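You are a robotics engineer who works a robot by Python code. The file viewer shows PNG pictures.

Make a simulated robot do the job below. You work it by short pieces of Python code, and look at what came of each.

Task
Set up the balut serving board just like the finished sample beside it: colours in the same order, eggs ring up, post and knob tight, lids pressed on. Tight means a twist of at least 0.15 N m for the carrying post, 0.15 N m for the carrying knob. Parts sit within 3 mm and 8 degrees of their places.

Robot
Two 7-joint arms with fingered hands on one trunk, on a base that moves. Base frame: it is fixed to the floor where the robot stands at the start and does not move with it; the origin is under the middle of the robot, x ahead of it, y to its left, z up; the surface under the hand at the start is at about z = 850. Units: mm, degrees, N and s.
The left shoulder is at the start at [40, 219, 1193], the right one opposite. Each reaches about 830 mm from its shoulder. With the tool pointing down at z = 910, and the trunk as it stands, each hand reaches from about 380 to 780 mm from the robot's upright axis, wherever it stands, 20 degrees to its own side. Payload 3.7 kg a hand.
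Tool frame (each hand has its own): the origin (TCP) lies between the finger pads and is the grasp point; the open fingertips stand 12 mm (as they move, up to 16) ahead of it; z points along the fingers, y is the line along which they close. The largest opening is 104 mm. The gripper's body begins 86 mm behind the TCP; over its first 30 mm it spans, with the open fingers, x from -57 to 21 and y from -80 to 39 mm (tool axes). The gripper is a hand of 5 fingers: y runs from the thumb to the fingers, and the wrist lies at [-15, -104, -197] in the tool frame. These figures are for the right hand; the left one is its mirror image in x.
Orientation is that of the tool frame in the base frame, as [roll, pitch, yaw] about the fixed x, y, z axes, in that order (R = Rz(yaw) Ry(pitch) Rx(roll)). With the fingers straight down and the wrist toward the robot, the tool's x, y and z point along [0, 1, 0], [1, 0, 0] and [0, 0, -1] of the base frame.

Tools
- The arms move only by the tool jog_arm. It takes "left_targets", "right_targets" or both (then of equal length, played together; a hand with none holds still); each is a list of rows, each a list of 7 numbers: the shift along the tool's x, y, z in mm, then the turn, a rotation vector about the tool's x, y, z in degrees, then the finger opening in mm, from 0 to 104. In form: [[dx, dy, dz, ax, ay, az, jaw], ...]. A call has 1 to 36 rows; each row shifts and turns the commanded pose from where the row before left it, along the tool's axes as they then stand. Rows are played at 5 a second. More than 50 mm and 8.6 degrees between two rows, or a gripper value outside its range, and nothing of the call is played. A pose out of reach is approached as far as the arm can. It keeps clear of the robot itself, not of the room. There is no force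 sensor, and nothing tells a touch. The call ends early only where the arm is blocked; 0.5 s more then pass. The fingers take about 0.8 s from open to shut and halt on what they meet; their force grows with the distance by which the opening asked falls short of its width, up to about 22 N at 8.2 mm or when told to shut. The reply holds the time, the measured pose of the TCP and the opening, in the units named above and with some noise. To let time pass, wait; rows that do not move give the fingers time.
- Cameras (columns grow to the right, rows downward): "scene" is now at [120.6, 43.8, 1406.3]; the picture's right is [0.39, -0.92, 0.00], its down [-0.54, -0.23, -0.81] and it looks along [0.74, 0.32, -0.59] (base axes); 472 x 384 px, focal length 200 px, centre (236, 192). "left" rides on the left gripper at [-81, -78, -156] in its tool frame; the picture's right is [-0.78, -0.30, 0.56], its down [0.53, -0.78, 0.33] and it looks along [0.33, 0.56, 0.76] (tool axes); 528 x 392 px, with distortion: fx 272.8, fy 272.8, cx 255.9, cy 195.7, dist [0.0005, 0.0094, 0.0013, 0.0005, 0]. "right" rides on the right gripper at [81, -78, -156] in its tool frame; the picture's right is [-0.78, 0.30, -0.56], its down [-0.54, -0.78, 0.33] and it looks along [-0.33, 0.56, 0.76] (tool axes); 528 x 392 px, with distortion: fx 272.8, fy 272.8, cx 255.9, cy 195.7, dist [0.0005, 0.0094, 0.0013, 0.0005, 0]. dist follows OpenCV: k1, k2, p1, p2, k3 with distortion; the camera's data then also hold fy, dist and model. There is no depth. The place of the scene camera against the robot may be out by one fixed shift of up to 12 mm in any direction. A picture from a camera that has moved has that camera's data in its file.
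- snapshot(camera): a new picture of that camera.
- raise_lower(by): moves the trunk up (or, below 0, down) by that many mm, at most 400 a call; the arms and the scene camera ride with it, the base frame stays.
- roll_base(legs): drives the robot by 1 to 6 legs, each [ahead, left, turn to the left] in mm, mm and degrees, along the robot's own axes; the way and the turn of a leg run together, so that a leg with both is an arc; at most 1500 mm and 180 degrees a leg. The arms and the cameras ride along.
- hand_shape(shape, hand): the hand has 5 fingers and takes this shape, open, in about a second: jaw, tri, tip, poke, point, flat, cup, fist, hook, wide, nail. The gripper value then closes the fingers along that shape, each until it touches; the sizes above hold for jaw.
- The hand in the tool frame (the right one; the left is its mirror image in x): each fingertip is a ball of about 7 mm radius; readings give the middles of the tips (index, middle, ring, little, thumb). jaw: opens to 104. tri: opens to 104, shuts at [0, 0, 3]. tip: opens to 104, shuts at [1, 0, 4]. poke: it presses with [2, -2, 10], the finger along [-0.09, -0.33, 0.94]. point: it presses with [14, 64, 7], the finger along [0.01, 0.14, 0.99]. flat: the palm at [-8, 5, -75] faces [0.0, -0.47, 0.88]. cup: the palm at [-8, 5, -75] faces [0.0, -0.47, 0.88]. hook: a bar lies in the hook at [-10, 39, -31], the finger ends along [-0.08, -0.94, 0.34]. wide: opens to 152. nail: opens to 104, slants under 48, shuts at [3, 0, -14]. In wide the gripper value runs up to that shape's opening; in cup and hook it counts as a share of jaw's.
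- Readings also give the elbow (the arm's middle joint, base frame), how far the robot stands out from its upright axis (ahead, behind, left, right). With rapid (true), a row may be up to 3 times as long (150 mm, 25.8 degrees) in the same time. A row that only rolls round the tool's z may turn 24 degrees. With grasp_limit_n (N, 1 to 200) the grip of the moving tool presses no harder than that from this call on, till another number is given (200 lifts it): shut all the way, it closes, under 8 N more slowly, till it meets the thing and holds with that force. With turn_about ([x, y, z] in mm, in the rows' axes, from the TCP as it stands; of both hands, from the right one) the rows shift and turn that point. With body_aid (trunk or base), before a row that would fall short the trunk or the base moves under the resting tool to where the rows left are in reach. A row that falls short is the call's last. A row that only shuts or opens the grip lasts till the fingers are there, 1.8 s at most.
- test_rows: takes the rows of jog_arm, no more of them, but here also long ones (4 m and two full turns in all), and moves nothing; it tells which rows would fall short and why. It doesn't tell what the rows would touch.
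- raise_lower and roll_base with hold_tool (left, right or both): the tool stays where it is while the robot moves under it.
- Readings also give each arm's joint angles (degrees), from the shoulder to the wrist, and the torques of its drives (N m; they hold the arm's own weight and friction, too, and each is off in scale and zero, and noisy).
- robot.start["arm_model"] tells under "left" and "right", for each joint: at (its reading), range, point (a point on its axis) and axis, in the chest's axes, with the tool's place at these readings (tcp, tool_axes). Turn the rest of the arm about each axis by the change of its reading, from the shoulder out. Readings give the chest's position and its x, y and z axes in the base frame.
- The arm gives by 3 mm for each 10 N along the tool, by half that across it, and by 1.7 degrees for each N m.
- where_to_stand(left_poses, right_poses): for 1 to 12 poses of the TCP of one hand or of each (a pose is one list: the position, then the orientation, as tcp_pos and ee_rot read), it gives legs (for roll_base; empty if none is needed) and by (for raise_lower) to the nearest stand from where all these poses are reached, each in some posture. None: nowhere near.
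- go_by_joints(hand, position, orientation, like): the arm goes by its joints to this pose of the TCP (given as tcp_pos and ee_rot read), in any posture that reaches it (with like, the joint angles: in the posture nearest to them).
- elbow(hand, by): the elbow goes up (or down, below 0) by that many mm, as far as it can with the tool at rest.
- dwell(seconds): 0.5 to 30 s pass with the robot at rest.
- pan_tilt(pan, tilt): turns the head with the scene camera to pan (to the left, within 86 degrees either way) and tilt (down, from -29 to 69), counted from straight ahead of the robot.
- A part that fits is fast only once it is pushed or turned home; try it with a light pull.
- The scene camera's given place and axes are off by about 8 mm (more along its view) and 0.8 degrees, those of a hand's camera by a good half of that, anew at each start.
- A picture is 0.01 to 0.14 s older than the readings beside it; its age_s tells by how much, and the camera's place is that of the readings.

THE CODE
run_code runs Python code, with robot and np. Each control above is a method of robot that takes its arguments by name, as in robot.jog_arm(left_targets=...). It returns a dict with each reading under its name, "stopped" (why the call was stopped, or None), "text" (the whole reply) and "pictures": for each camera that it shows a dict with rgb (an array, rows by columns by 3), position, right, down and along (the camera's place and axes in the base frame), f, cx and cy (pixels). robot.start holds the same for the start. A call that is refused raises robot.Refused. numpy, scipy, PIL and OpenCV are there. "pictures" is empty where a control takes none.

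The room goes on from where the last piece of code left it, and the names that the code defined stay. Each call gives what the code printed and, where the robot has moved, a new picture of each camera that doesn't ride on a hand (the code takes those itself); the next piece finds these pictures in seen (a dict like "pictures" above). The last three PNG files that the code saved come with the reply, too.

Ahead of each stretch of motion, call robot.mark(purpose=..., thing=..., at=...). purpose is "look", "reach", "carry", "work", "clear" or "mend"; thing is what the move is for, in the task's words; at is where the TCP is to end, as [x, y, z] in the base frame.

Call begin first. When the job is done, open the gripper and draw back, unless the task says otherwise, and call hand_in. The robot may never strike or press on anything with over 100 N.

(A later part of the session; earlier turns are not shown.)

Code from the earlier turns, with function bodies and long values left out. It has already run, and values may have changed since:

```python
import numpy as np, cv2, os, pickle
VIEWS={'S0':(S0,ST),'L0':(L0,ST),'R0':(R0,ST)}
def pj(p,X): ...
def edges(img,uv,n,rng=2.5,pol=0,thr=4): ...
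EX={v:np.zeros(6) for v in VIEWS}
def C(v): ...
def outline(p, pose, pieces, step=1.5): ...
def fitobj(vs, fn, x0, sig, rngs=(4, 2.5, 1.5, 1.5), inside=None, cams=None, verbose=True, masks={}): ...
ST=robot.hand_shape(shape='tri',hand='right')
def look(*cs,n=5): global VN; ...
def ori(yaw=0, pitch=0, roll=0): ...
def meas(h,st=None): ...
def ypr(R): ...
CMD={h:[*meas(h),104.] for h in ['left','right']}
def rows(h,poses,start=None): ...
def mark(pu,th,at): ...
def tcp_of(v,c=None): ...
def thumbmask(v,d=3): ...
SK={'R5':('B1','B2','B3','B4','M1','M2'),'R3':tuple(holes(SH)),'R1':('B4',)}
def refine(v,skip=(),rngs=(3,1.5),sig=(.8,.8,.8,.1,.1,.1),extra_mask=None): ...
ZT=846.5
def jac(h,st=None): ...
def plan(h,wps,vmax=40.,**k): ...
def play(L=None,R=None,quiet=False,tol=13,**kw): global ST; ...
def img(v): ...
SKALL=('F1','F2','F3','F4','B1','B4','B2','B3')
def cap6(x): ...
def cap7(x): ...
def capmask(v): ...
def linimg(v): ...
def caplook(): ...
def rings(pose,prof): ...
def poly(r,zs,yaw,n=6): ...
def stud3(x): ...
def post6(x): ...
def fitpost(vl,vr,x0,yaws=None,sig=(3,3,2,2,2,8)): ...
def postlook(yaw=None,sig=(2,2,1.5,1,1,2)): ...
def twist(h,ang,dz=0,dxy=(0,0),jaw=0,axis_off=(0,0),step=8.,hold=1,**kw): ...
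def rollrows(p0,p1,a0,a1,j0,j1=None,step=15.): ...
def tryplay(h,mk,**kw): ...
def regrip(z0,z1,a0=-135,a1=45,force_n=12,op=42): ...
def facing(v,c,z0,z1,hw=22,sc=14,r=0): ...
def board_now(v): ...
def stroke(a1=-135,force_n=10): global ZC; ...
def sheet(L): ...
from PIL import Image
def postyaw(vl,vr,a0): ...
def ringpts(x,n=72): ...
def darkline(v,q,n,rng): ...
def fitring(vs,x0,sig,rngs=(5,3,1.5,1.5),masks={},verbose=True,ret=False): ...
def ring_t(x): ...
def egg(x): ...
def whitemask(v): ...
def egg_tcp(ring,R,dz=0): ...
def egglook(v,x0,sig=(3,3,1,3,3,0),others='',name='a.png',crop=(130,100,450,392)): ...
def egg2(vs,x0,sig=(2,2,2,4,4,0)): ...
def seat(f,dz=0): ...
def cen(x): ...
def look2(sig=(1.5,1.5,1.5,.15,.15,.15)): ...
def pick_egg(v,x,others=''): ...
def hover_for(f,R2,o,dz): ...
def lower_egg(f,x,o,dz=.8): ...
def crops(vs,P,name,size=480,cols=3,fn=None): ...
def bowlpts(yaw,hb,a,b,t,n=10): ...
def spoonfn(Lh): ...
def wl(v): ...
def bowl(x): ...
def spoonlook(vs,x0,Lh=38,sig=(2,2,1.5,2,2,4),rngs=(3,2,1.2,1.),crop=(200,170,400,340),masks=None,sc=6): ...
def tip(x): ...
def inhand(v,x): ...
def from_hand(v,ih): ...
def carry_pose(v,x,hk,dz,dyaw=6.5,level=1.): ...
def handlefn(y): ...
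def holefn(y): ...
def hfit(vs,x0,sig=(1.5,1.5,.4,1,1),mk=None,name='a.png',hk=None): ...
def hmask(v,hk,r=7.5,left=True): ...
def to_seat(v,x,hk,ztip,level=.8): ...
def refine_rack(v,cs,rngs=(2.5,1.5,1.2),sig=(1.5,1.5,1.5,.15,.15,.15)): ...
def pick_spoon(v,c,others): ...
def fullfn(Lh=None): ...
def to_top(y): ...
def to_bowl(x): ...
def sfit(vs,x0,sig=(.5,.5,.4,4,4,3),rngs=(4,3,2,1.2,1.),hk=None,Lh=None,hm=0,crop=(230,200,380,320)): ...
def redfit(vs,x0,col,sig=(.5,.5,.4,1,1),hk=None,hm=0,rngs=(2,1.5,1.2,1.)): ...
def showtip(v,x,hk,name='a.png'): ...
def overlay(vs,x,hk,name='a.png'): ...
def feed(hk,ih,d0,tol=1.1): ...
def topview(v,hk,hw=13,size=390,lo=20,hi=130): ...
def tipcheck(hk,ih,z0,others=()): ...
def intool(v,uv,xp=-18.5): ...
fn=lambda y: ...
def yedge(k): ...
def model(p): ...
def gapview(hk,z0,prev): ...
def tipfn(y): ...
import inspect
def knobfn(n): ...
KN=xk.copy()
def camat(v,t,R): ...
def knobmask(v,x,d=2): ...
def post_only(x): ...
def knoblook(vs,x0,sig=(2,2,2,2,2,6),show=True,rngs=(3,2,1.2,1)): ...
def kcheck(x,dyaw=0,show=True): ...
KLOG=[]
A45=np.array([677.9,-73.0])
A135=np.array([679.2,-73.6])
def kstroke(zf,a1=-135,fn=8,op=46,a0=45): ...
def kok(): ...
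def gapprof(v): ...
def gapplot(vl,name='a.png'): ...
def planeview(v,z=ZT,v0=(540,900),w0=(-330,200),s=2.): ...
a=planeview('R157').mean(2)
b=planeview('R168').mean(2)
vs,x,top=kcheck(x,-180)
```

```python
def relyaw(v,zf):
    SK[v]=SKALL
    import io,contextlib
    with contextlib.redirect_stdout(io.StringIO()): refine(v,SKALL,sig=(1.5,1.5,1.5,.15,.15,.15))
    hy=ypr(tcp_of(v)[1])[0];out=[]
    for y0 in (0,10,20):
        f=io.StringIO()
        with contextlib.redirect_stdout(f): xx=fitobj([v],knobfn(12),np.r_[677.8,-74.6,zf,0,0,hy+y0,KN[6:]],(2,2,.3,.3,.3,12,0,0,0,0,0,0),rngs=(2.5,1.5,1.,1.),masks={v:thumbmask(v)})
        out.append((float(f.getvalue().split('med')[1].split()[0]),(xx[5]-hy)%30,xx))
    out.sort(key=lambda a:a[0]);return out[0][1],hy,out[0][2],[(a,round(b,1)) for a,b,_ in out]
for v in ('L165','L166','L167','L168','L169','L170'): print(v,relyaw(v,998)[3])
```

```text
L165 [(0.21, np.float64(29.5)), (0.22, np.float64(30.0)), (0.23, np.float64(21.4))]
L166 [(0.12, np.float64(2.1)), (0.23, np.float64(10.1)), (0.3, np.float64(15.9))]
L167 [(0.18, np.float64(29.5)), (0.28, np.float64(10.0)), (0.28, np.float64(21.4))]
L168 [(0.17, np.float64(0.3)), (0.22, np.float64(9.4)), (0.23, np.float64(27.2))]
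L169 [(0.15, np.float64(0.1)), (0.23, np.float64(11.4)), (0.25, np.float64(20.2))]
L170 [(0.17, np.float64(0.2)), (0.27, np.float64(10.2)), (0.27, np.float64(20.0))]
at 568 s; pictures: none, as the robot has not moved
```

```python
import io,contextlib
def relyaw(v,zf):
    SK[v]=SKALL
    with contextlib.redirect_stdout(io.StringIO()): refine(v,SKALL,sig=(1.5,1.5,1.5,.15,.15,.15))
    hy=ypr(tcp_of(v)[1])[0];out=[]
    for y0 in (0,5,10,15,20,25):
        f=io.StringIO()
        with contextlib.redirect_stdout(f): xx=fitobj([v],knobfn(12),np.r_[677.8,-74.6,zf,0,0,hy+y0,KN[6:]],(2,2,.3,.3,.3,12,0,0,0,0,0,0),rngs=(2.5,1.5,1.,1.),masks={v:thumbmask(v)})
        out.append((float(f.getvalue().split('med')[1].split()[0]),float((xx[5]-hy)%30),xx))
    out.sort(key=lambda a:a[0]);return out[0][1],hy,out[0][2],[(a,round(b,1)) for a,b,_ in out]
wrap=lambda a:(a+15)%30-15
def kcp(a,zf): return np.r_[A45+(A135-A45)*(45-a)/180,zf+32-2.7-2.6*(45-a)/180]
def kregrip(zf,a0=45,fn=8,op=46):
    p,Rg,_=CMD['left'];y=ypr(Rg)[0]
    play(L=[(p,Rg,op)]+rollrows(p,kcp(a0,zf),y,a0,op,step=21),quiet=True)
    play(L=[(CMD['left'][0],CMD['left'][1],0)],quiet=True,grasp_limit_n=fn)
    v=look('left');r=relyaw(v,zf);print(v,'grip',ST['left_opening'],[ST['left_fingertips'][i] for i in (0,1,4)],ST['left_joint torques'][-1],r[3]);return r[0]
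def kseg(a1,zf,step=16):
    p,Rg,_=CMD['left'];y=ypr(Rg)[0]
    play(L=rollrows(p,kcp(a1,zf),y,a1,0,step=step),quiet=True)
    vs=look('left','right');r=relyaw(vs[0],zf)
    print(vs[0],'yaw',round(r[1],1),'open',ST['left_opening'],[ST['left_fingertips'][i] for i in (0,1,4)],'tq',ST['left_joint torques'][-3:],r[3],'board',board_now(vs[1]));return r[0],vs
zf=997.2
r0=kregrip(zf)
for a in (-15,-55,-95,-135):
    r,vs=kseg(a,zf-1.25*(45-a)/360)
    if abs(wrap(r-r0))>4.5: print('lag',wrap(r-r0));break
refine(vs[1],SKALL,sig=(1.5,1.5,1.5,.15,.15,.15))
crops(vs,rings(np.array([678,-74.5,975]),[(28,0),(28,75)]),'a.png',size=800,cols=2)
gapplot(['R168','R170',vs[1]],'b.png')
```

```text
L171 grip 34.0 [[-9.5, 23.8, 4.0], [8.7, 23.3, 3.6], [0.7, -23.8, 2.8]] 0.05 [(0.14, 0.1), (0.18, 5.0), (0.19, 25.0), (0.28, 20.0), (0.31, 10.9), (0.32, 16.7)]
L172 yaw -15.0 open 32.3 [[-8.3, 23.1, 4.1], [8.7, 23.1, 4.2], [0.0, -22.7, 3.1]] tq [-0.14, 0.49, -0.04] [(0.14, 0.0), (0.19, 5.0), (0.2, 25.4), (0.21, 9.8), (0.22, 9.4), (0.33, 14.5)] board [0.89 2.59 0.07]
L173 yaw -55.2 open 32.4 [[-8.3, 23.1, 4.1], [8.7, 23.1, 4.2], [0.5, -25.0, 3.1]] tq [0.11, 0.59, -0.03] [(0.15, 0.2), (0.19, 27.6), (0.23, 6.1), (0.23, 4.4), (0.24, 5.0), (0.24, 12.6)] board [0.85 2.51 0.09]
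L174 yaw -95.1 open 32.4 [[-8.3, 23.1, 4.1], [8.5, 21.2, 4.2], [0.5, -25.0, 3.1]] tq [0.29, 0.45, -0.14] [(0.12, 1.6), (0.13, 3.7), (0.14, 4.1), (0.18, 29.2), (0.24, 19.9), (0.25, 21.1)] board [0.91 2.6  0.08]
L175 yaw -134.8 open 32.4 [[-8.3, 23.1, 4.1], [8.5, 21.2, 4.2], [0.5, -25.0, 3.1]] tq [0.37, -0.19, -0.08] [(0.18, 9.0), (0.18, 28.6), (0.19, 8.3), (0.22, 10.3), (0.26, 12.7), (0.27, 20.1)] board [0.8  2.5  0.07]
lag 8.901150275625568
R175 board pts 67 med 0.09 [-0.83 -1.78 -0.33 -0.02  0.01 -0.06]
at 577 s; pictures: scene, a.png, b.png
```

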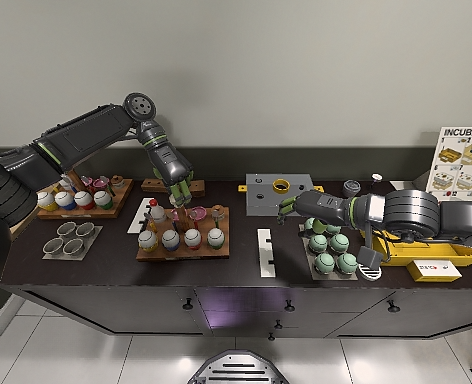

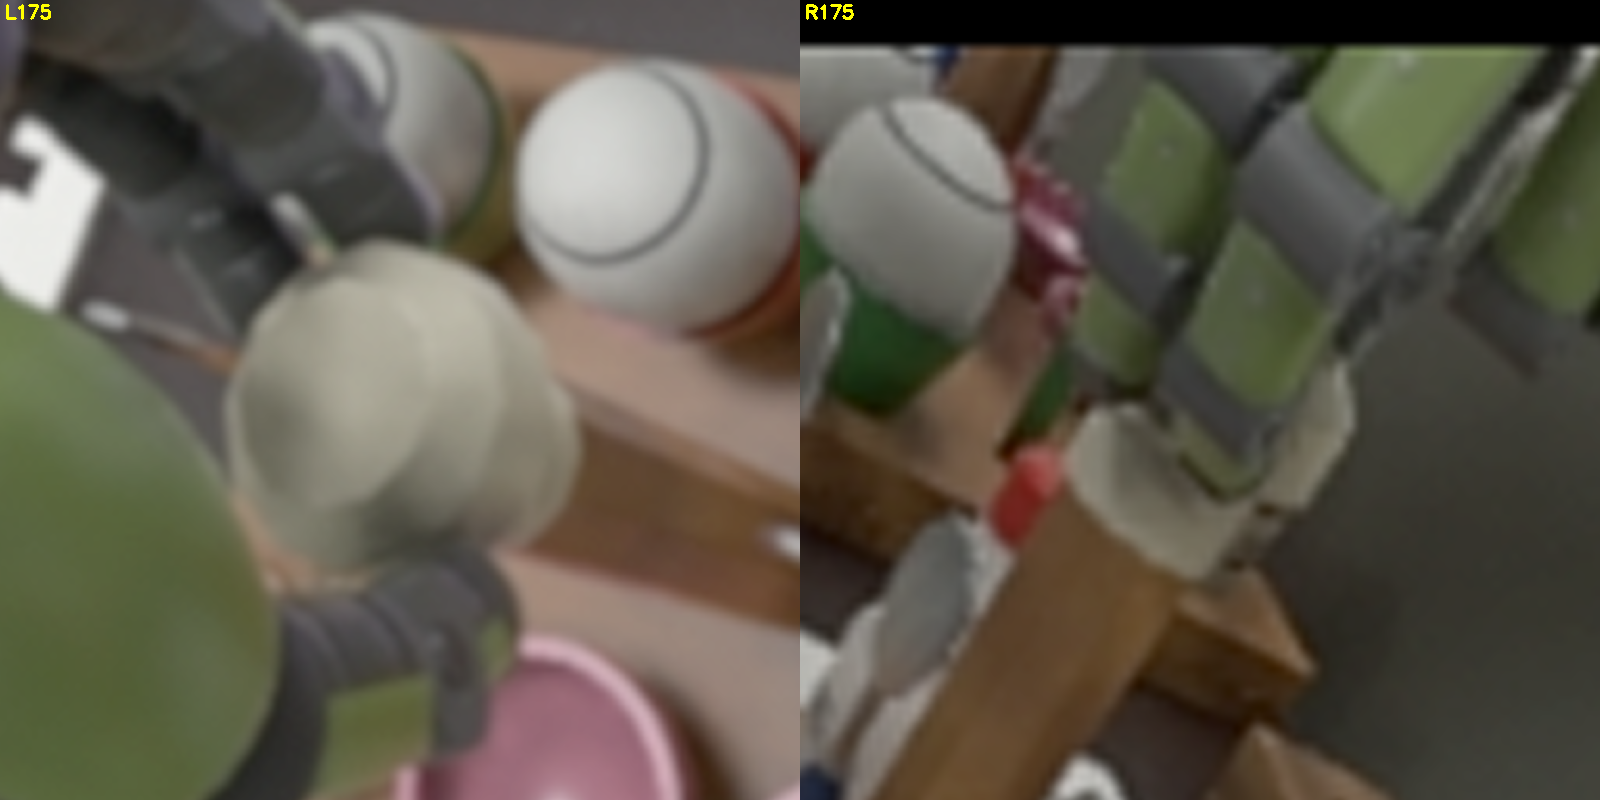

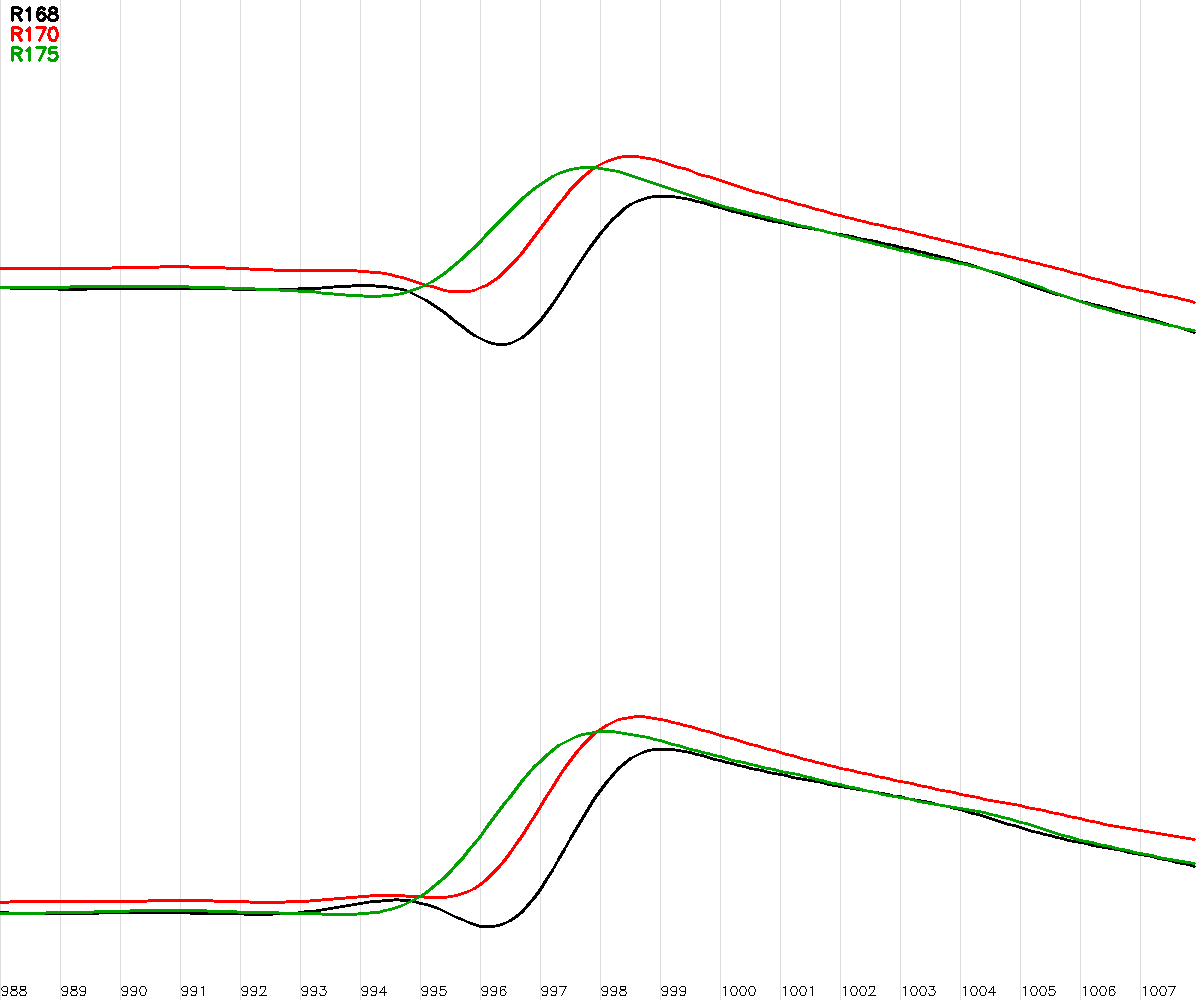

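```python
def relyaw(v,zf,show=False):
    SK[v]=SKALL
    if v not in EX:
        with contextlib.redirect_stdout(io.StringIO()): refine(v,SKALL,sig=(1.5,1.5,1.5,.15,.15,.15))
    c=C(v);hy=ypr(tcp_of(v)[1])[0]
    fnr=lambda x:(x[:5],[([(18.7,18.14),(18.7,29.86),(12.5,36.3)],False),([(12.66,0),(12.66,18)],False)])
    with contextlib.redirect_stdout(io.StringIO()): xx=fitobj([v],fnr,np.r_[677.8,-74.6,zf,0,0],(2,2,.3,0,0),rngs=(3,2,1.5),masks={v:thumbmask(v)})
    q,n=outline(c,*fnr(xx),.7)[0];E,ok=edges(img(v),q,n,1.6);k=np.round(E).astype(int);ok&=~(thumbmask(v,2)[k[:,1],k[:,0]]>0);ok&=~((q[:,1]>q[:,1].mean()+12)&(q[:,0]>q[:,0].mean()-3))
    E=E[ok];n=n[ok];res=[]
    ph=np.arctan2(n[:,1],n[:,0]);A=np.c_[np.ones(len(ph)),np.cos(ph),np.sin(ph),np.cos(2*ph),np.sin(2*ph)]
    for y in np.arange(0,30,1.):
        P=rings(xx[:5],np.vstack([poly(18.99,[18.14,29.86],hy+y,12),poly(12.5,[36.3],0,24)]));h=cv2.convexHull(pj(c,P).astype(np.float32))
        e=np.array([cv2.pointPolygonTest(h,(float(a),float(b)),True) for a,b in E]);w=np.ones(len(e))
        for it in range(5):
            co=np.linalg.lstsq(A*w[:,None],e*w,rcond=None)[0];r=e-A@co;w=1/np.sqrt(1+(r/.25)**2)
        res.append(np.mean(np.log1p((r/.25)**2)))
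    res=np.array(res);i=res.argmin();z=np.sum(res*np.exp(2j*np.pi*np.arange(30)/30));ph1=(np.degrees(np.angle(-z))/12)%30
    return ph1,hy,xx,(round(ph1,1),int(i),round(res.min(),2),round(res.max(),2),len(E))
for i in range(154,176):
    v='L%d'%i
    if i>=157: print(v,round(ypr(tcp_of(v)[1])[0]),relyaw(v,1001-(i-157)*.27)[3])
```

```text
L157 -40 (np.float64(18.5), 19, np.float64(0.44), np.float64(1.35), 126)
L158 -135 (np.float64(24.1), 23, np.float64(0.68), np.float64(1.41), 127)
L159 45 (np.float64(21.8), 23, np.float64(0.94), np.float64(1.7), 153)
L160 -135 (np.float64(25.1), 25, np.float64(0.45), np.float64(1.24), 125)
L161 45 (np.float64(26.6), 26, np.float64(0.77), np.float64(1.42), 144)
L162 -135 (np.float64(27.5), 28, np.float64(0.54), np.float64(1.26), 129)
L163 45 (np.float64(28.8), 28, np.float64(1.13), np.float64(1.71), 143)
L164 -135 (np.float64(0.8), 1, np.float64(0.48), np.float64(1.21), 126)
L165 45 (np.float64(27.4), 27, np.float64(0.99), np.float64(1.39), 143)
L166 -135 (np.float64(1.0), 1, np.float64(0.71), np.float64(1.15), 129)
L167 45 (np.float64(0.2), 0, np.float64(1.03), np.float64(1.44), 147)
L168 -135 (np.float64(2.1), 1, np.float64(0.59), np.float64(1.19), 130)
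L169 45 (np.float64(28.9), 1, np.float64(0.79), np.float64(1.3), 142)
L170 -135 (np.float64(30.0), 1, np.float64(0.58), np.float64(1.09), 134)
L171 45 (np.float64(29.3), 1, np.float64(0.77), np.float64(1.39), 141)
L172 -15 (np.float64(1.4), 2, np.float64(0.73), np.float64(1.32), 144)
L173 -55 (np.float64(29.4), 0, np.float64(0.7), np.float64(1.32), 142)
L174 -95 (np.float64(1.4), 1, np.float64(0.55), np.float64(1.32), 145)
L175 -135 (np.float64(1.7), 1, np.float64(0.51), np.float64(1.14), 133)
at 577 s; pictures: none, as the robot has not moved
```

```python
zf=996.4
r0=kregrip(zf)
for a in (20,-5,-30,-55,-80,-105):
    r,vs=kseg(a,zf-.2,step=13)
    if abs(wrap(r-r0))>5: print('lag',wrap(r-r0));break
refine(vs[1],SKALL,sig=(1.5,1.5,1.5,.15,.15,.15))
crops(vs,rings(np.array([678,-74.5,975]),[(28,0),(28,75)]),'a.png',size=800,cols=2)
gapplot(['R170','R175',vs[1]],'b.png')
```

```text
L176 grip 32.7 [[-9.1, 23.6, 4.6], [9.0, 22.1, 4.3], [-0.2, -24.2, 3.1]] 0.06 (np.float64(29.3), 1, np.float64(0.73), np.float64(1.2), 143)
L177 yaw 19.9 open 31.5 [[-9.1, 23.6, 4.6], [9.0, 22.1, 4.3], [-0.2, -24.2, 3.1]] tq [-0.4, 0.29, 0.07] (np.float64(26.5), 0, np.float64(1.32), np.float64(1.76), 137) board [0.85 2.36 0.05]
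L178 yaw -4.9 open 30.6 [[-8.8, 21.9, 3.9], [9.0, 22.1, 4.3], [-0.2, -24.2, 3.1]] tq [-0.23, 1.06, 0.03] (np.float64(1.3), 2, np.float64(0.87), np.float64(1.3), 134) board [1.94 2.45 0.22]
L179 yaw -30.0 open 30.6 [[-9.1, 23.1, 3.8], [9.0, 22.1, 4.3], [-0.8, -24.0, 2.8]] tq [0.03, 0.94, -0.03] (np.float64(1.2), 3, np.float64(0.85), np.float64(1.37), 149) board [1.96 2.49 0.2 ]
L180 yaw -54.7 open 30.4 [[-8.0, 23.4, 3.8], [8.9, 20.7, 3.4], [-2.2, -24.1, 2.9]] tq [0.82, 0.42, -0.02] (np.float64(11.5), 11, np.float64(0.6), np.float64(1.22), 134) board [1.81 2.5  0.2 ]
lag 12.235611427346605
R180 board pts 73 med 0.09 [-1.62 -1.4  -0.62  0.02  0.09 -0.11]
at 586 s; pictures: scene, a.png, b.png
```

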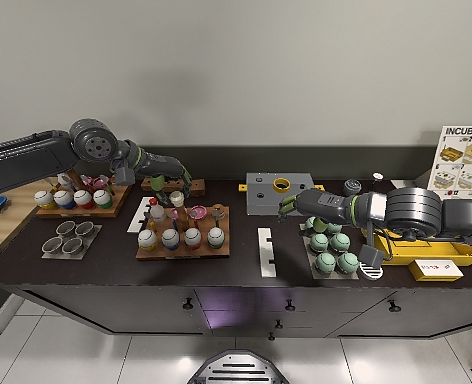

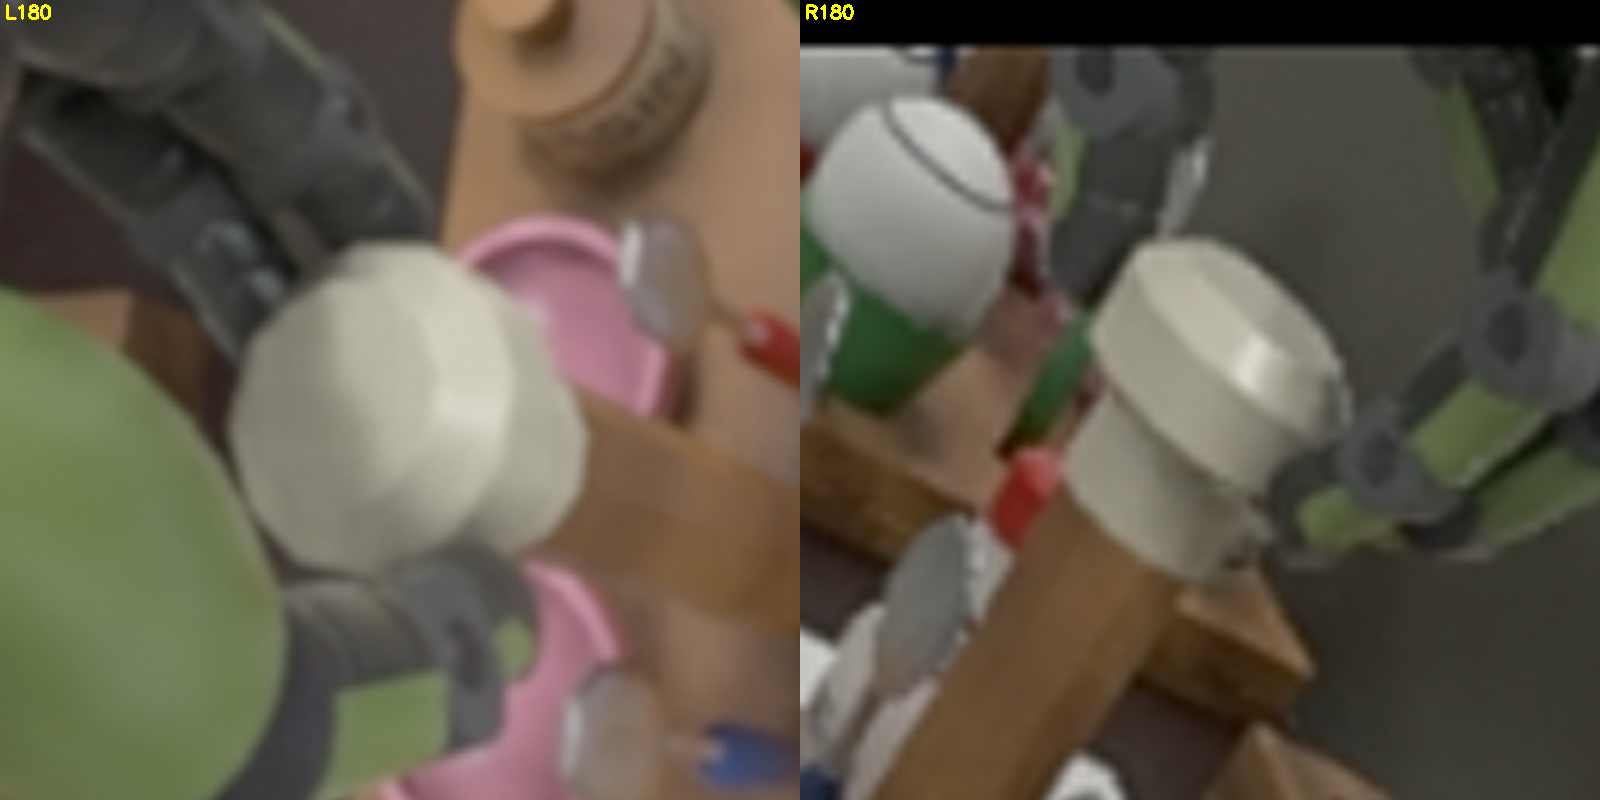

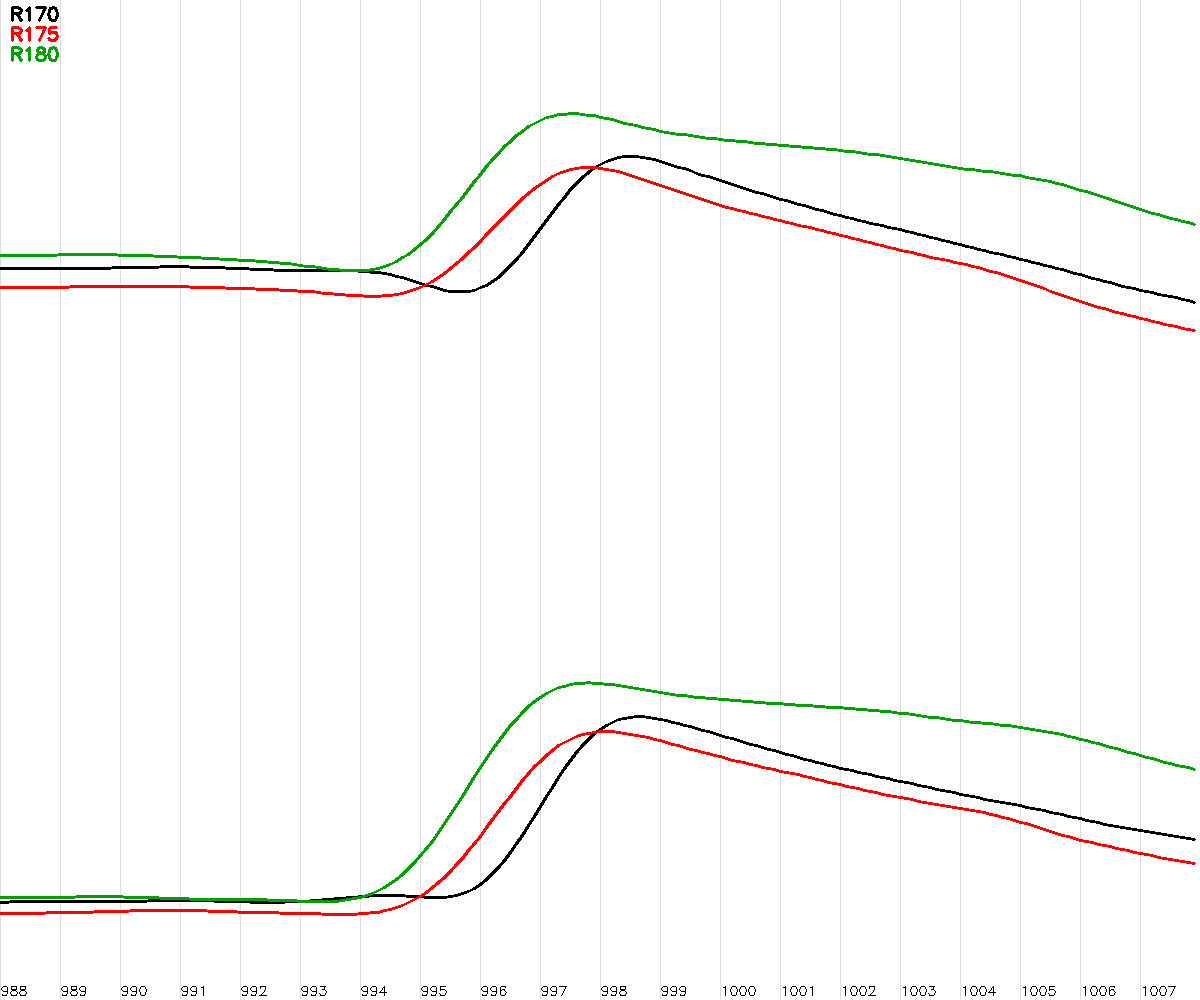

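```python
def tq(n=12):
    return np.mean([robot.snapshot(camera='scene')['left_joint torques'] for _ in range(n)],0)
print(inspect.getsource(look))
TQa=tq();print('8N seated',TQa, jac('left')[5])
play(L=[(CMD['left'][0],CMD['left'][1],0)]*2,quiet=True,grasp_limit_n=22)
print(ST['left_opening'],[ST['left_fingertips'][i] for i in (0,1,4)])
r,vs=kseg(-70,zf-.2,step=6);TQb=tq();print('knob abs yaw',(r+ypr(tcp_of(vs[0])[1])[0])%30,'was',(11.5-54.7)%30,TQb)
refine(vs[1],SKALL,sig=(1.5,1.5,1.5,.15,.15,.15))
crops(vs,rings(np.array([678,-74.5,975]),[(28,0),(28,75)]),'a.png',size=800,cols=2)
```

```text
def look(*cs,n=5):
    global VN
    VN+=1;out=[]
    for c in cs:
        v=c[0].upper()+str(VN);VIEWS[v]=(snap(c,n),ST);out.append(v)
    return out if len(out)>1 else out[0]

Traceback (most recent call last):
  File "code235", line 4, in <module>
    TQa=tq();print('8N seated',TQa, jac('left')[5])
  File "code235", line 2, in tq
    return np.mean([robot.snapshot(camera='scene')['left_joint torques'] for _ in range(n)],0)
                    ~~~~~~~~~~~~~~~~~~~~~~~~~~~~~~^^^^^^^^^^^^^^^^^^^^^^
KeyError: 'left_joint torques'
at 586 s; pictures: none, as the robot has not moved
```

```python
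print(jac('left')[3:].round(2),ST['left_joint torques'])
play(L=[(CMD['left'][0],CMD['left'][1],0)]*2,quiet=True,grasp_limit_n=22)
print(ST['left_opening'],[ST['left_fingertips'][i] for i in (0,1,4)],ST['left_joint torques'])
r,vs=kseg(-70,zf-.2,step=6);print('knob abs yaw',(r+ypr(tcp_of(vs[0])[1])[0])%30,'was',(11.5-54.7)%30,ST['left_joint torques'])
refine(vs[1],SKALL,sig=(1.5,1.5,1.5,.15,.15,.15))
crops(vs,rings(np.array([678,-74.5,975]),[(28,0),(28,75)]),'a.png',size=800,cols=2)
```

```text
[[-0.   -0.11 -0.54  0.03 -0.64 -0.77 -0.35]
 [-1.   -0.   -0.84  0.06  0.77 -0.64  0.49]
 [-0.    0.99 -0.06 -1.    0.03  0.06  0.8 ]] [8.2, -2.22, 4.5, 1.88, 0.82, 0.42, -0.02]
27.5 [[-8.5, 21.6, 4.7], [10.0, 20.2, 2.8], [-0.5, -23.4, 2.8]] [8.8, -2.6, 4.56, 1.59, 0.85, 0.24, -0.04]
L181 yaw -69.3 open 27.6 [[-8.5, 21.6, 4.7], [8.7, 19.3, 4.3], [-0.5, -23.4, 2.8]] tq [1.15, 0.01, -0.02] (np.float64(9.5), 9, np.float64(0.62), np.float64(1.27), 145) board [1.82 2.41 0.2 ]
knob abs yaw 0.18427224607503945 was 16.799999999999997 [9.13, -2.53, 5.26, 1.87, 1.15, 0.01, -0.02]
R181 board pts 72 med 0.10 [-1.69 -1.52 -0.47  0.03  0.09 -0.1 ]
at 588 s; pictures: scene, a.png
```

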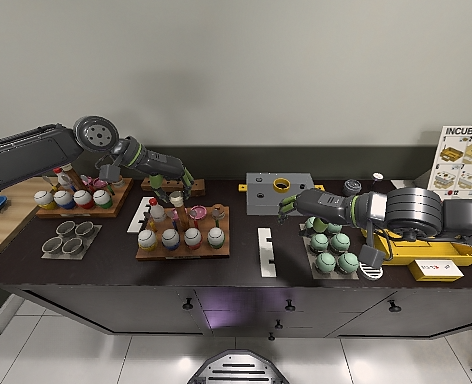

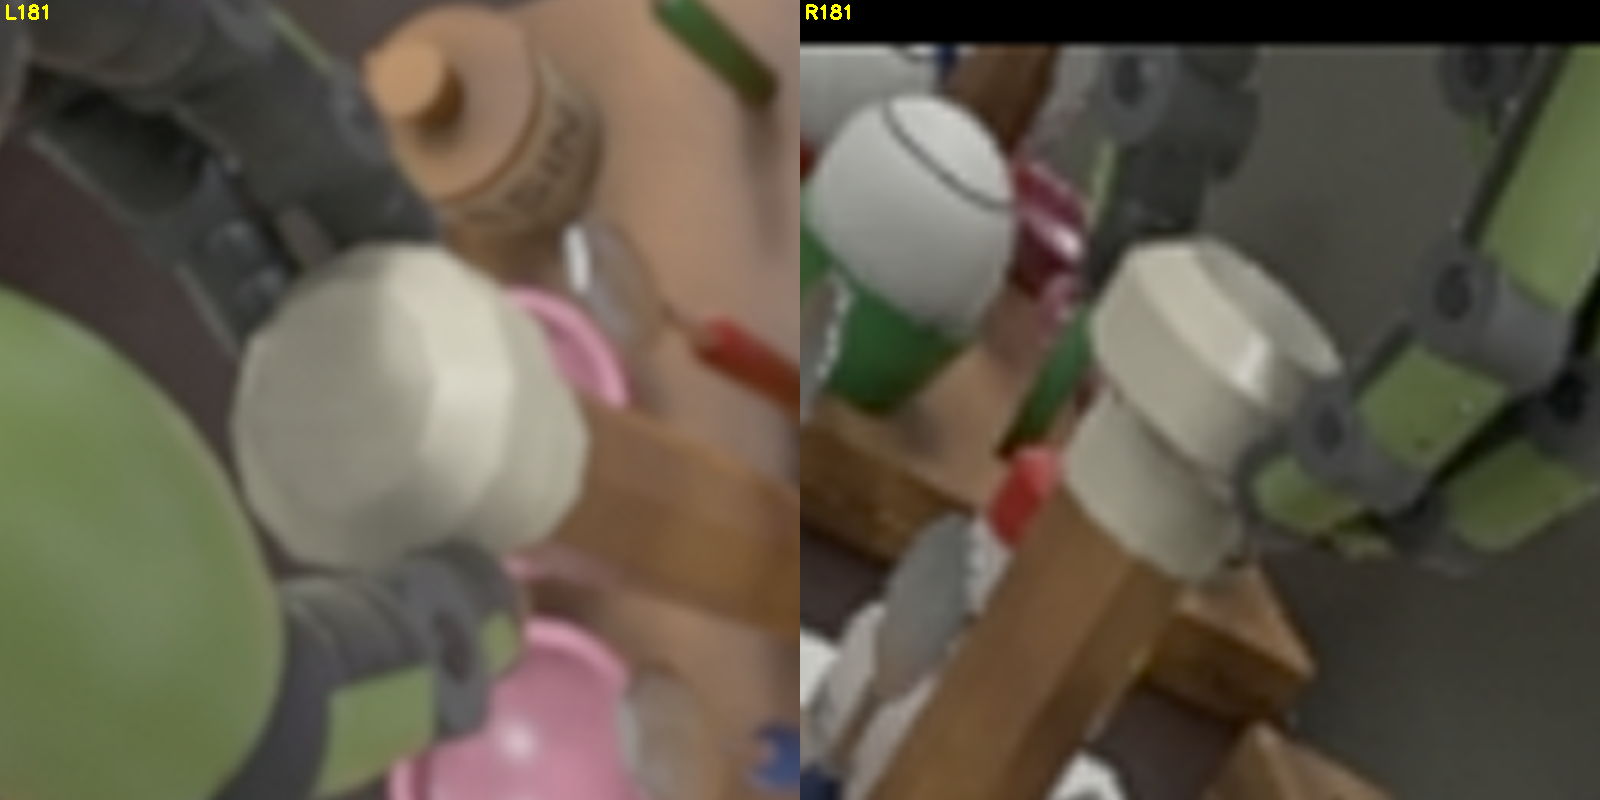

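```python
def unroll(v,z0=900,z1=992,s=8):
    c=C(v);d=c['position'][:2]-np.array([677.7,-74.6]);a0=np.arctan2(d[1],d[0]);e=np.array([-np.sin(a0),np.cos(a0)])
    u=np.linspace(-16,16,int(32*s));zs=np.linspace(z1,z0,int((z1-z0)*s/2));U,Zz=np.meshgrid(u,zs)
    dep=np.sqrt(np.clip(12**2-U**2,0,None));P=np.c_[677.7+U.ravel()*e[0]+dep.ravel()*np.cos(a0),-74.6+U.ravel()*e[1]+dep.ravel()*np.sin(a0),Zz.ravel()]
    uv=pj(c,P).reshape(*U.shape,2).astype(np.float32);im=cv2.remap(VIEWS[v][0]['rgb'],uv[...,0],uv[...,1],cv2.INTER_CUBIC);im=np.clip(im*1.9,0,255).astype(np.uint8).copy()
    for a in range(-180,180,15):
        if abs((a-np.degrees(a0)+180)%360-180)<70:
            xx=int((16+12*np.sin(np.radians(a)-a0))*s);cv2.line(im,(xx,im.shape[0]-14),(xx,im.shape[0]),(0,255,255),1);cv2.putText(im,str(a%45),(xx-8,im.shape[0]-18),0,.4,(0,255,255),1)
    cv2.putText(im,v,(5,18),0,.6,(255,255,0),2);return im
for v in ('R177','R178','R179'): refine(v,SKALL,sig=(1.5,1.5,1.5,.15,.15,.15))
Image.fromarray(np.vstack([np.hstack([unroll(v) for v in ('R157','R175','R177','R179','R180','R181')]),np.hstack([unroll(v) for v in ('L157','L175','L177','L179','L180','L181')])])).save('a.png')
```

```text
R177 board pts 65 med 0.12 [-0.64 -1.42 -0.45 -0.04  0.01 -0.05]
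R178 board pts 80 med 0.11 [-1.71 -1.37 -0.57  0.02  0.1  -0.1 ]
R179 board pts 77 med 0.11 [-1.91 -1.59 -0.44  0.02  0.08 -0.1 ]
at 588 s; pictures: a.png
```

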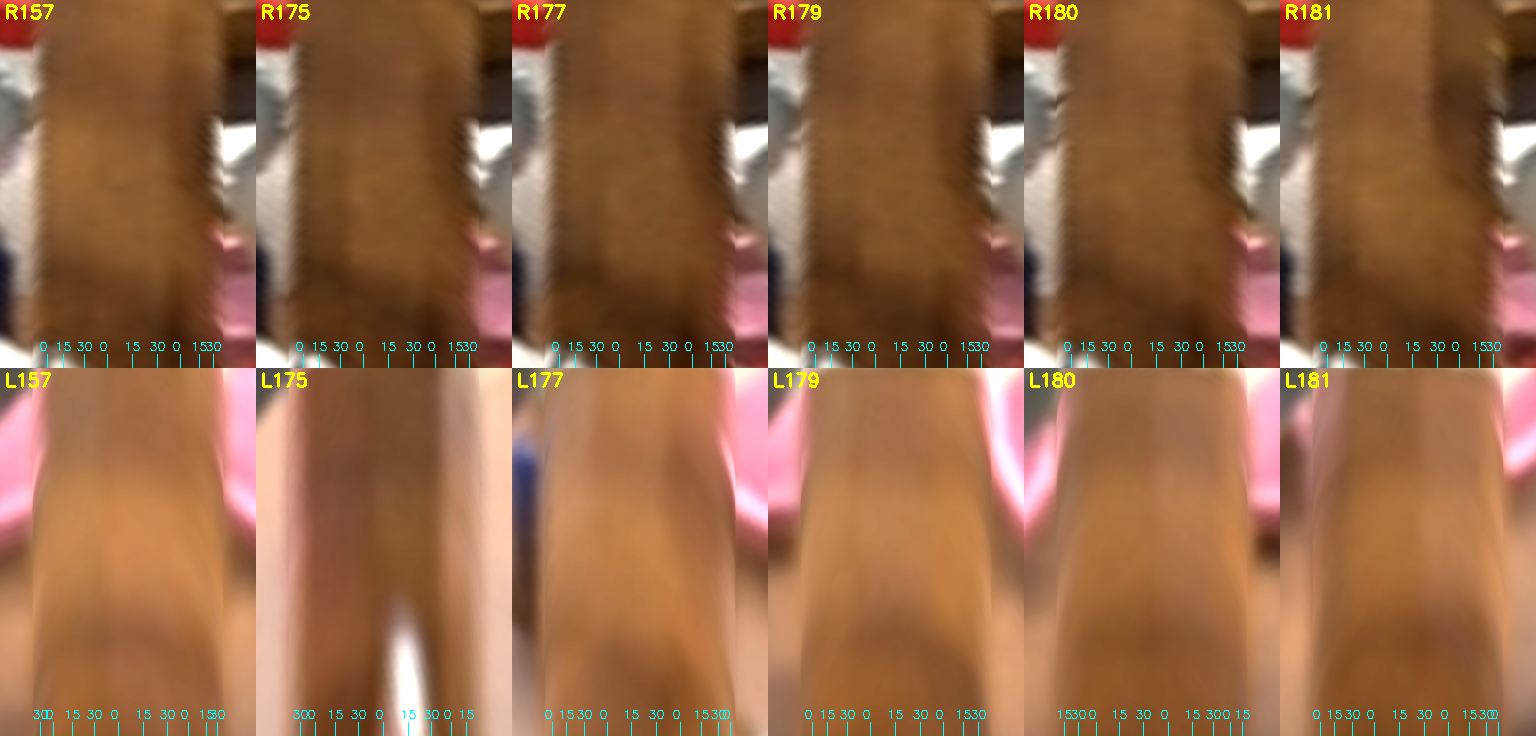

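```python
r0=r;b0=board_now(vs[1]);UV=[vs]
for a in (-85,-100):
    r,vs=kseg(a,zf-.2,step=6);b=board_now(vs[1])-b0;UV.append(vs)
    refine(vs[1],SKALL,sig=(1.5,1.5,1.5,.15,.15,.15))
    print('lag',wrap(r-r0),'board',b,ST['left_joint torques'])
    if abs(wrap(r-r0))>6 or np.hypot(*b[:2])>2 or abs(b[2])>.7: break
crops(vs,rings(np.array([678,-74.5,975]),[(28,0),(28,75)]),'a.png',size=800,cols=2)
Image.fromarray(np.hstack([unroll(u[1]) for u in UV]+[unroll(u[0]) for u in UV])).save('b.png')
```

```text
L182 yaw -83.9 open 27.6 [[-8.8, 22.2, 3.9], [9.5, 20.4, 3.4], [-4.6, -23.1, 3.3]] tq [1.17, -1.16, -0.19] (np.float64(18.8), 19, np.float64(0.41), np.float64(1.09), 145) board [1.78 2.51 0.2 ]
R182 board pts 69 med 0.11 [-1.69 -1.52 -0.43  0.01  0.08 -0.1 ]
lag 9.308817349172166 board [-0.04  0.1   0.  ] [9.23, -1.54, 4.48, 2.29, 1.17, -1.16, -0.19]
at 589 s; pictures: scene, a.png, b.png
```

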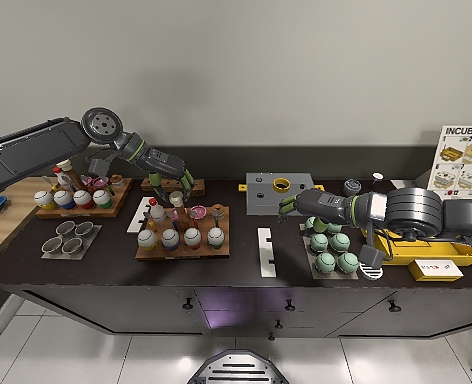

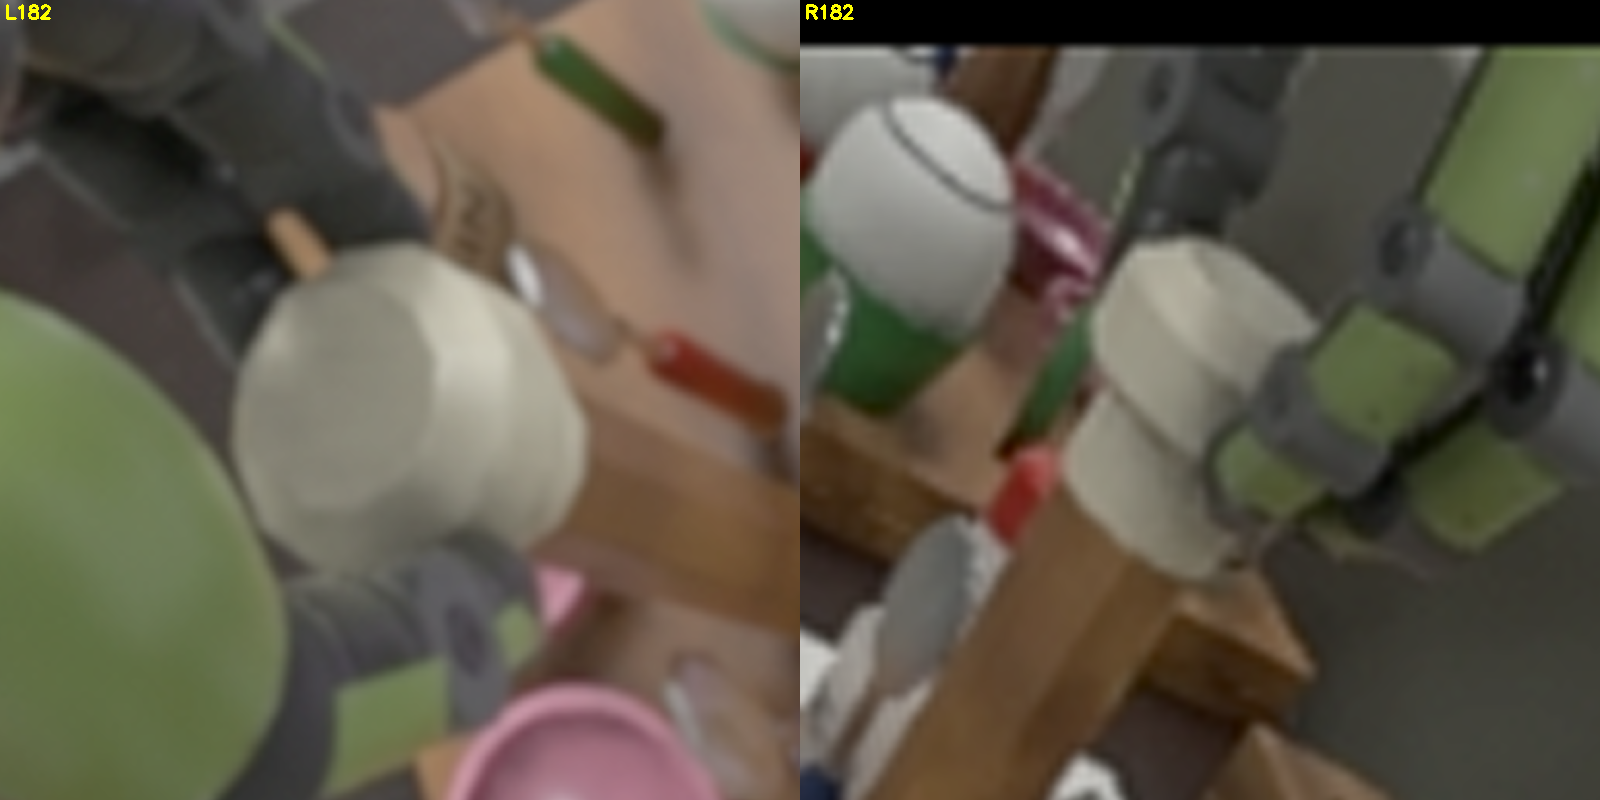

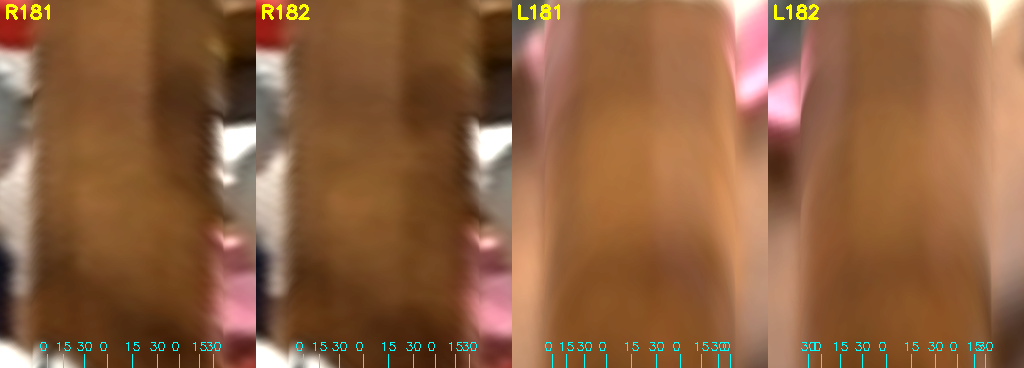

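```python
y_load=ypr(tcp_of(vs[0])[1]);m_load=ypr(meas('left')[1]);tq_load=np.array(ST['left_joint torques']);J=jac('left')
p,R,_=CMD['left']
mark('clear','carrying knob',[640,40,1100])
play(L=[(p,R,48),(p,R,48)])
vs=look2();y_free=ypr(tcp_of(vs[0])[1]);print('loaded',y_load,m_load,'free',y_free,ypr(meas('left')[1]),'torque est',(y_load[0]-y_free[0])/1.7)
d=tq_load-np.array(ST['left_joint torques']);print(d)
w=1/np.array([1,1,.45,.45,.12,.12,.06]);A=J.T*w[:,None]
print('wrench',np.linalg.lstsq(np.vstack([A,np.diag([1/8,1/8,1/8,1/.2,1/.2,1/2.])]),np.r_[d*w,np.zeros(6)],rcond=None)[0])
r=relyaw(vs[0],zf-.4);print(r[3],'knob abs',(r[0]+r[1])%30,'was',(18.8-83.9)%30)
x,top=knoblook(vs,np.r_[677.8,-74.6,995.8,0,0,r[0]+r[1]],sig=(1,1,1.5,1,1,3))
Image.fromarray(np.hstack([unroll(u) for u in ('R182',vs[1],'L182',vs[0])])).save('b.png')
```

```text
2 rows, t 590.4 trunk [-450.0, 22.0]
left meas [ 676.44  -73.56 1027.1 ] [-84.9  -0.   -0.1] cmd [ 678.84  -73.43 1023.62] [-85.  -0.   0.] open 47.5 J [90.2, 51.1, -87.8, 92.9, 117.0, -65.8, -48.3]
L183 board pts 56 med 0.09 [-0.72 -0.62  0.82  0.03  0.02 -0.08]
R183 board pts 70 med 0.11 [-1.61 -1.64 -0.43  0.02  0.1  -0.09]
loaded [-83.93   0.49   0.12] [-83.8   0.5  -0.1] free [-85.04  -0.03  -0.11] [-84.9  -0.   -0.1] torque est 0.6480009327578905
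[-1.63 -1.26 -0.78  2.54  0.71 -1.75 -0.2 ]
wrench [-7.29  1.15  0.32  0.12 -0.01 -0.54]
(np.float64(20.8), 21, np.float64(0.5), np.float64(0.99), 127) knob abs 25.726352734066268 was 24.89999999999999
[677.79 -74.95 996.19  -0.3    0.03 -64.26  18.99  18.14  29.86  12.51  36.3   12.66] n 148 med 0.17 sd [0.11 0.12 0.08 0.35 0.3 ]
[677.39 -73.95 870.83   0.     0.26  37.87  12.44 124.95   3.82  10.55] n 92 med 0.26 sd [0.28 0.3  0.26 0.22 1.32]
post top [677.96 -73.95 995.83] knob foot - post top [-0.17 -1.    0.37]
at 590 s; pictures: scene, a.png, b.png
```

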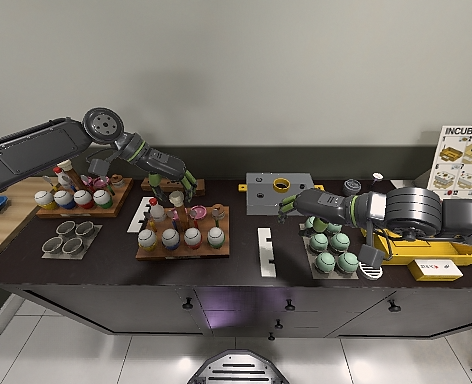

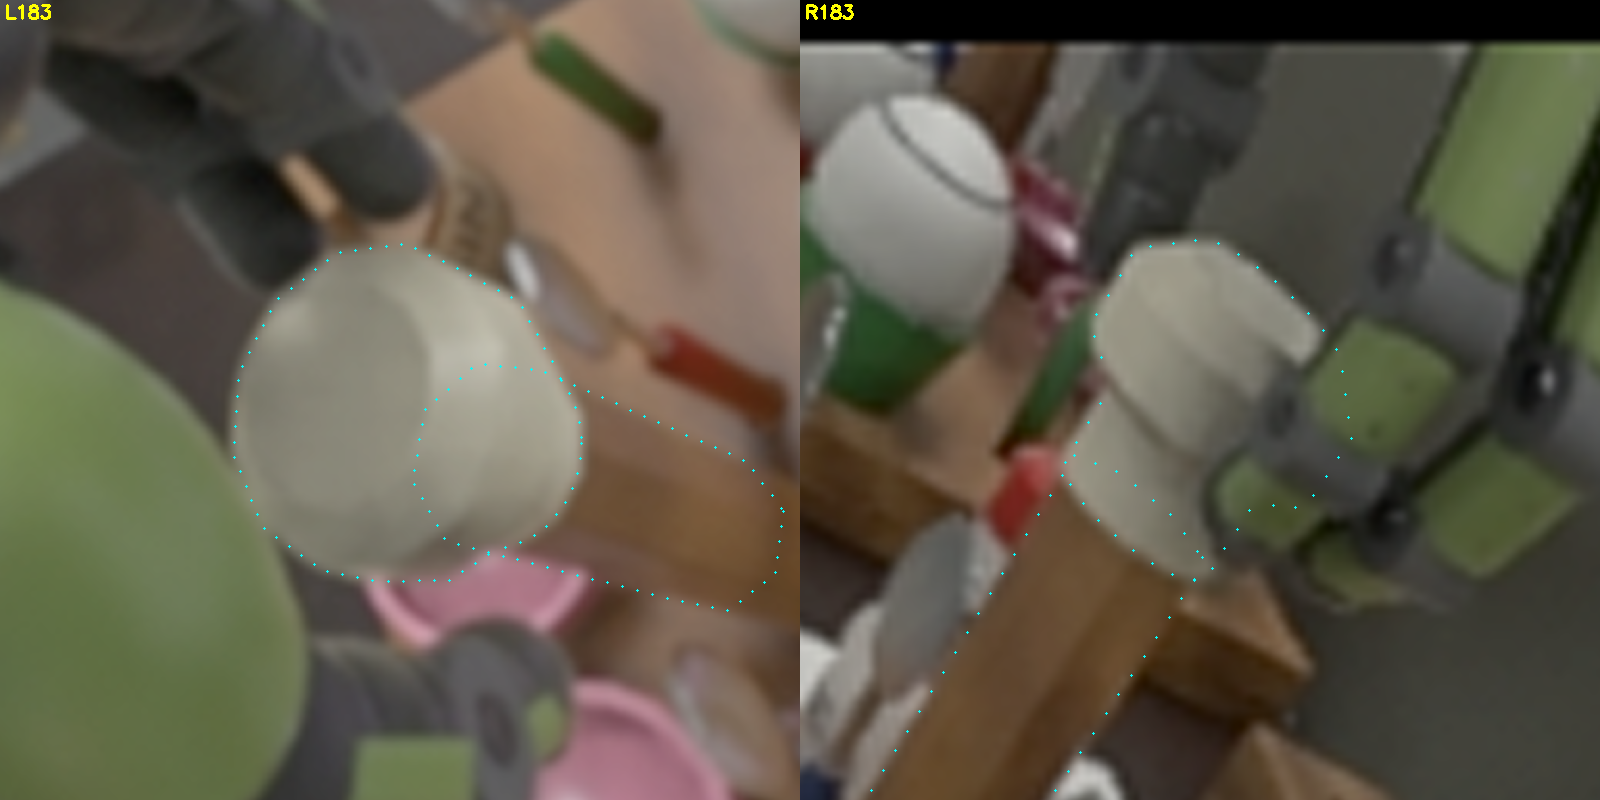

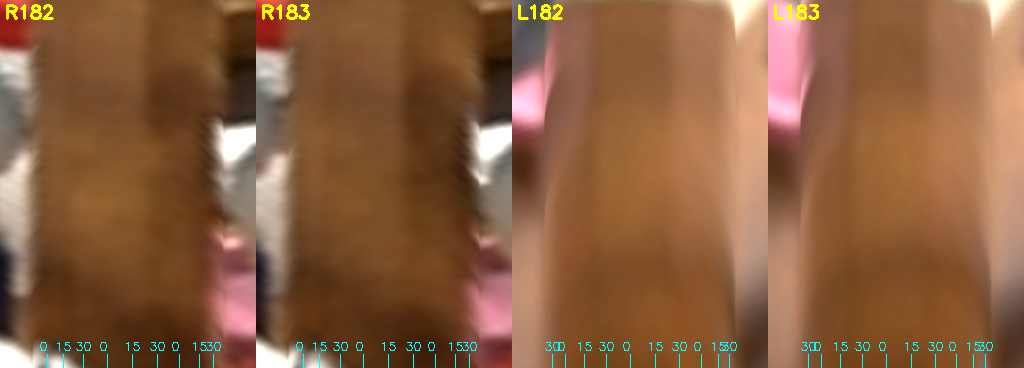

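```python
p,R,_=CMD['left'];Rf=ori(-25,8,0);pf=np.array([545,60,1070.])
c=camat('L183',pf,Rf);print(pj(c,np.array([[600,-200,871],[760,-200,871],[600,50,871],[678,-75,1032],[830,340,1030],[720,200,871],[720,450,900]])).round())
Lp=plan('left',[(p+[0,0,60],R,52,22),(pf,Rf,60)],rad=25)
for q in Lp: print(q[0],ypr(q[1]),round(q[2]))
print(robot.test_rows(left_targets=rows('left',Lp))['text'][:200])
```

```text
[[451. 114.]
 [355.  95.]
 [332. 264.]
 [292.  97.]
 [ 75. 291.]
 [225. 290.]
 [119. 407.]]
[ 678.84  -73.43 1031.33] [-85.  -0.   0.] 49
[ 678.84  -73.43 1050.02] [-85.  -0.   0.] 50
[ 677.66  -72.26 1069.76] [-85.  -0.   0.] 51
[ 670.18  -64.8  1080.49] [-81.83   0.39   0.21] 52
[ 655.52  -50.19 1081.25] [-74.57   1.32   0.61] 53
[ 639.28  -33.99 1079.6 ] [-67.31   2.3    0.89] 54
[ 623.03  -17.8  1077.94] [-60.05   3.3    1.04] 55
[ 606.79   -1.6  1076.29] [-52.78   4.32   1.07] 56
[ 590.55   14.59 1074.64] [-45.5    5.33   0.96] 57
[ 574.3    30.79 1072.98] [-38.21   6.32   0.73] 58
[ 559.13   45.91 1071.44] [-31.38   7.21   0.4 ] 59
[ 549.23   55.79 1070.43] [-26.91   7.77   0.13] 60
[ 545.   60. 1070.] [-25.   8.   0.] 60
every row is in reach
left fingertips at the last pose, as now bent (base frame): [[510.0, 252.0, 1073.0], [511.0, 270.0, 1074.0], [466.0, 288.0, 1129.0], [463.0, 299.0, 1134.0], [448.0, 264.0, 1066.0
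at 590 s; pictures: scene
```

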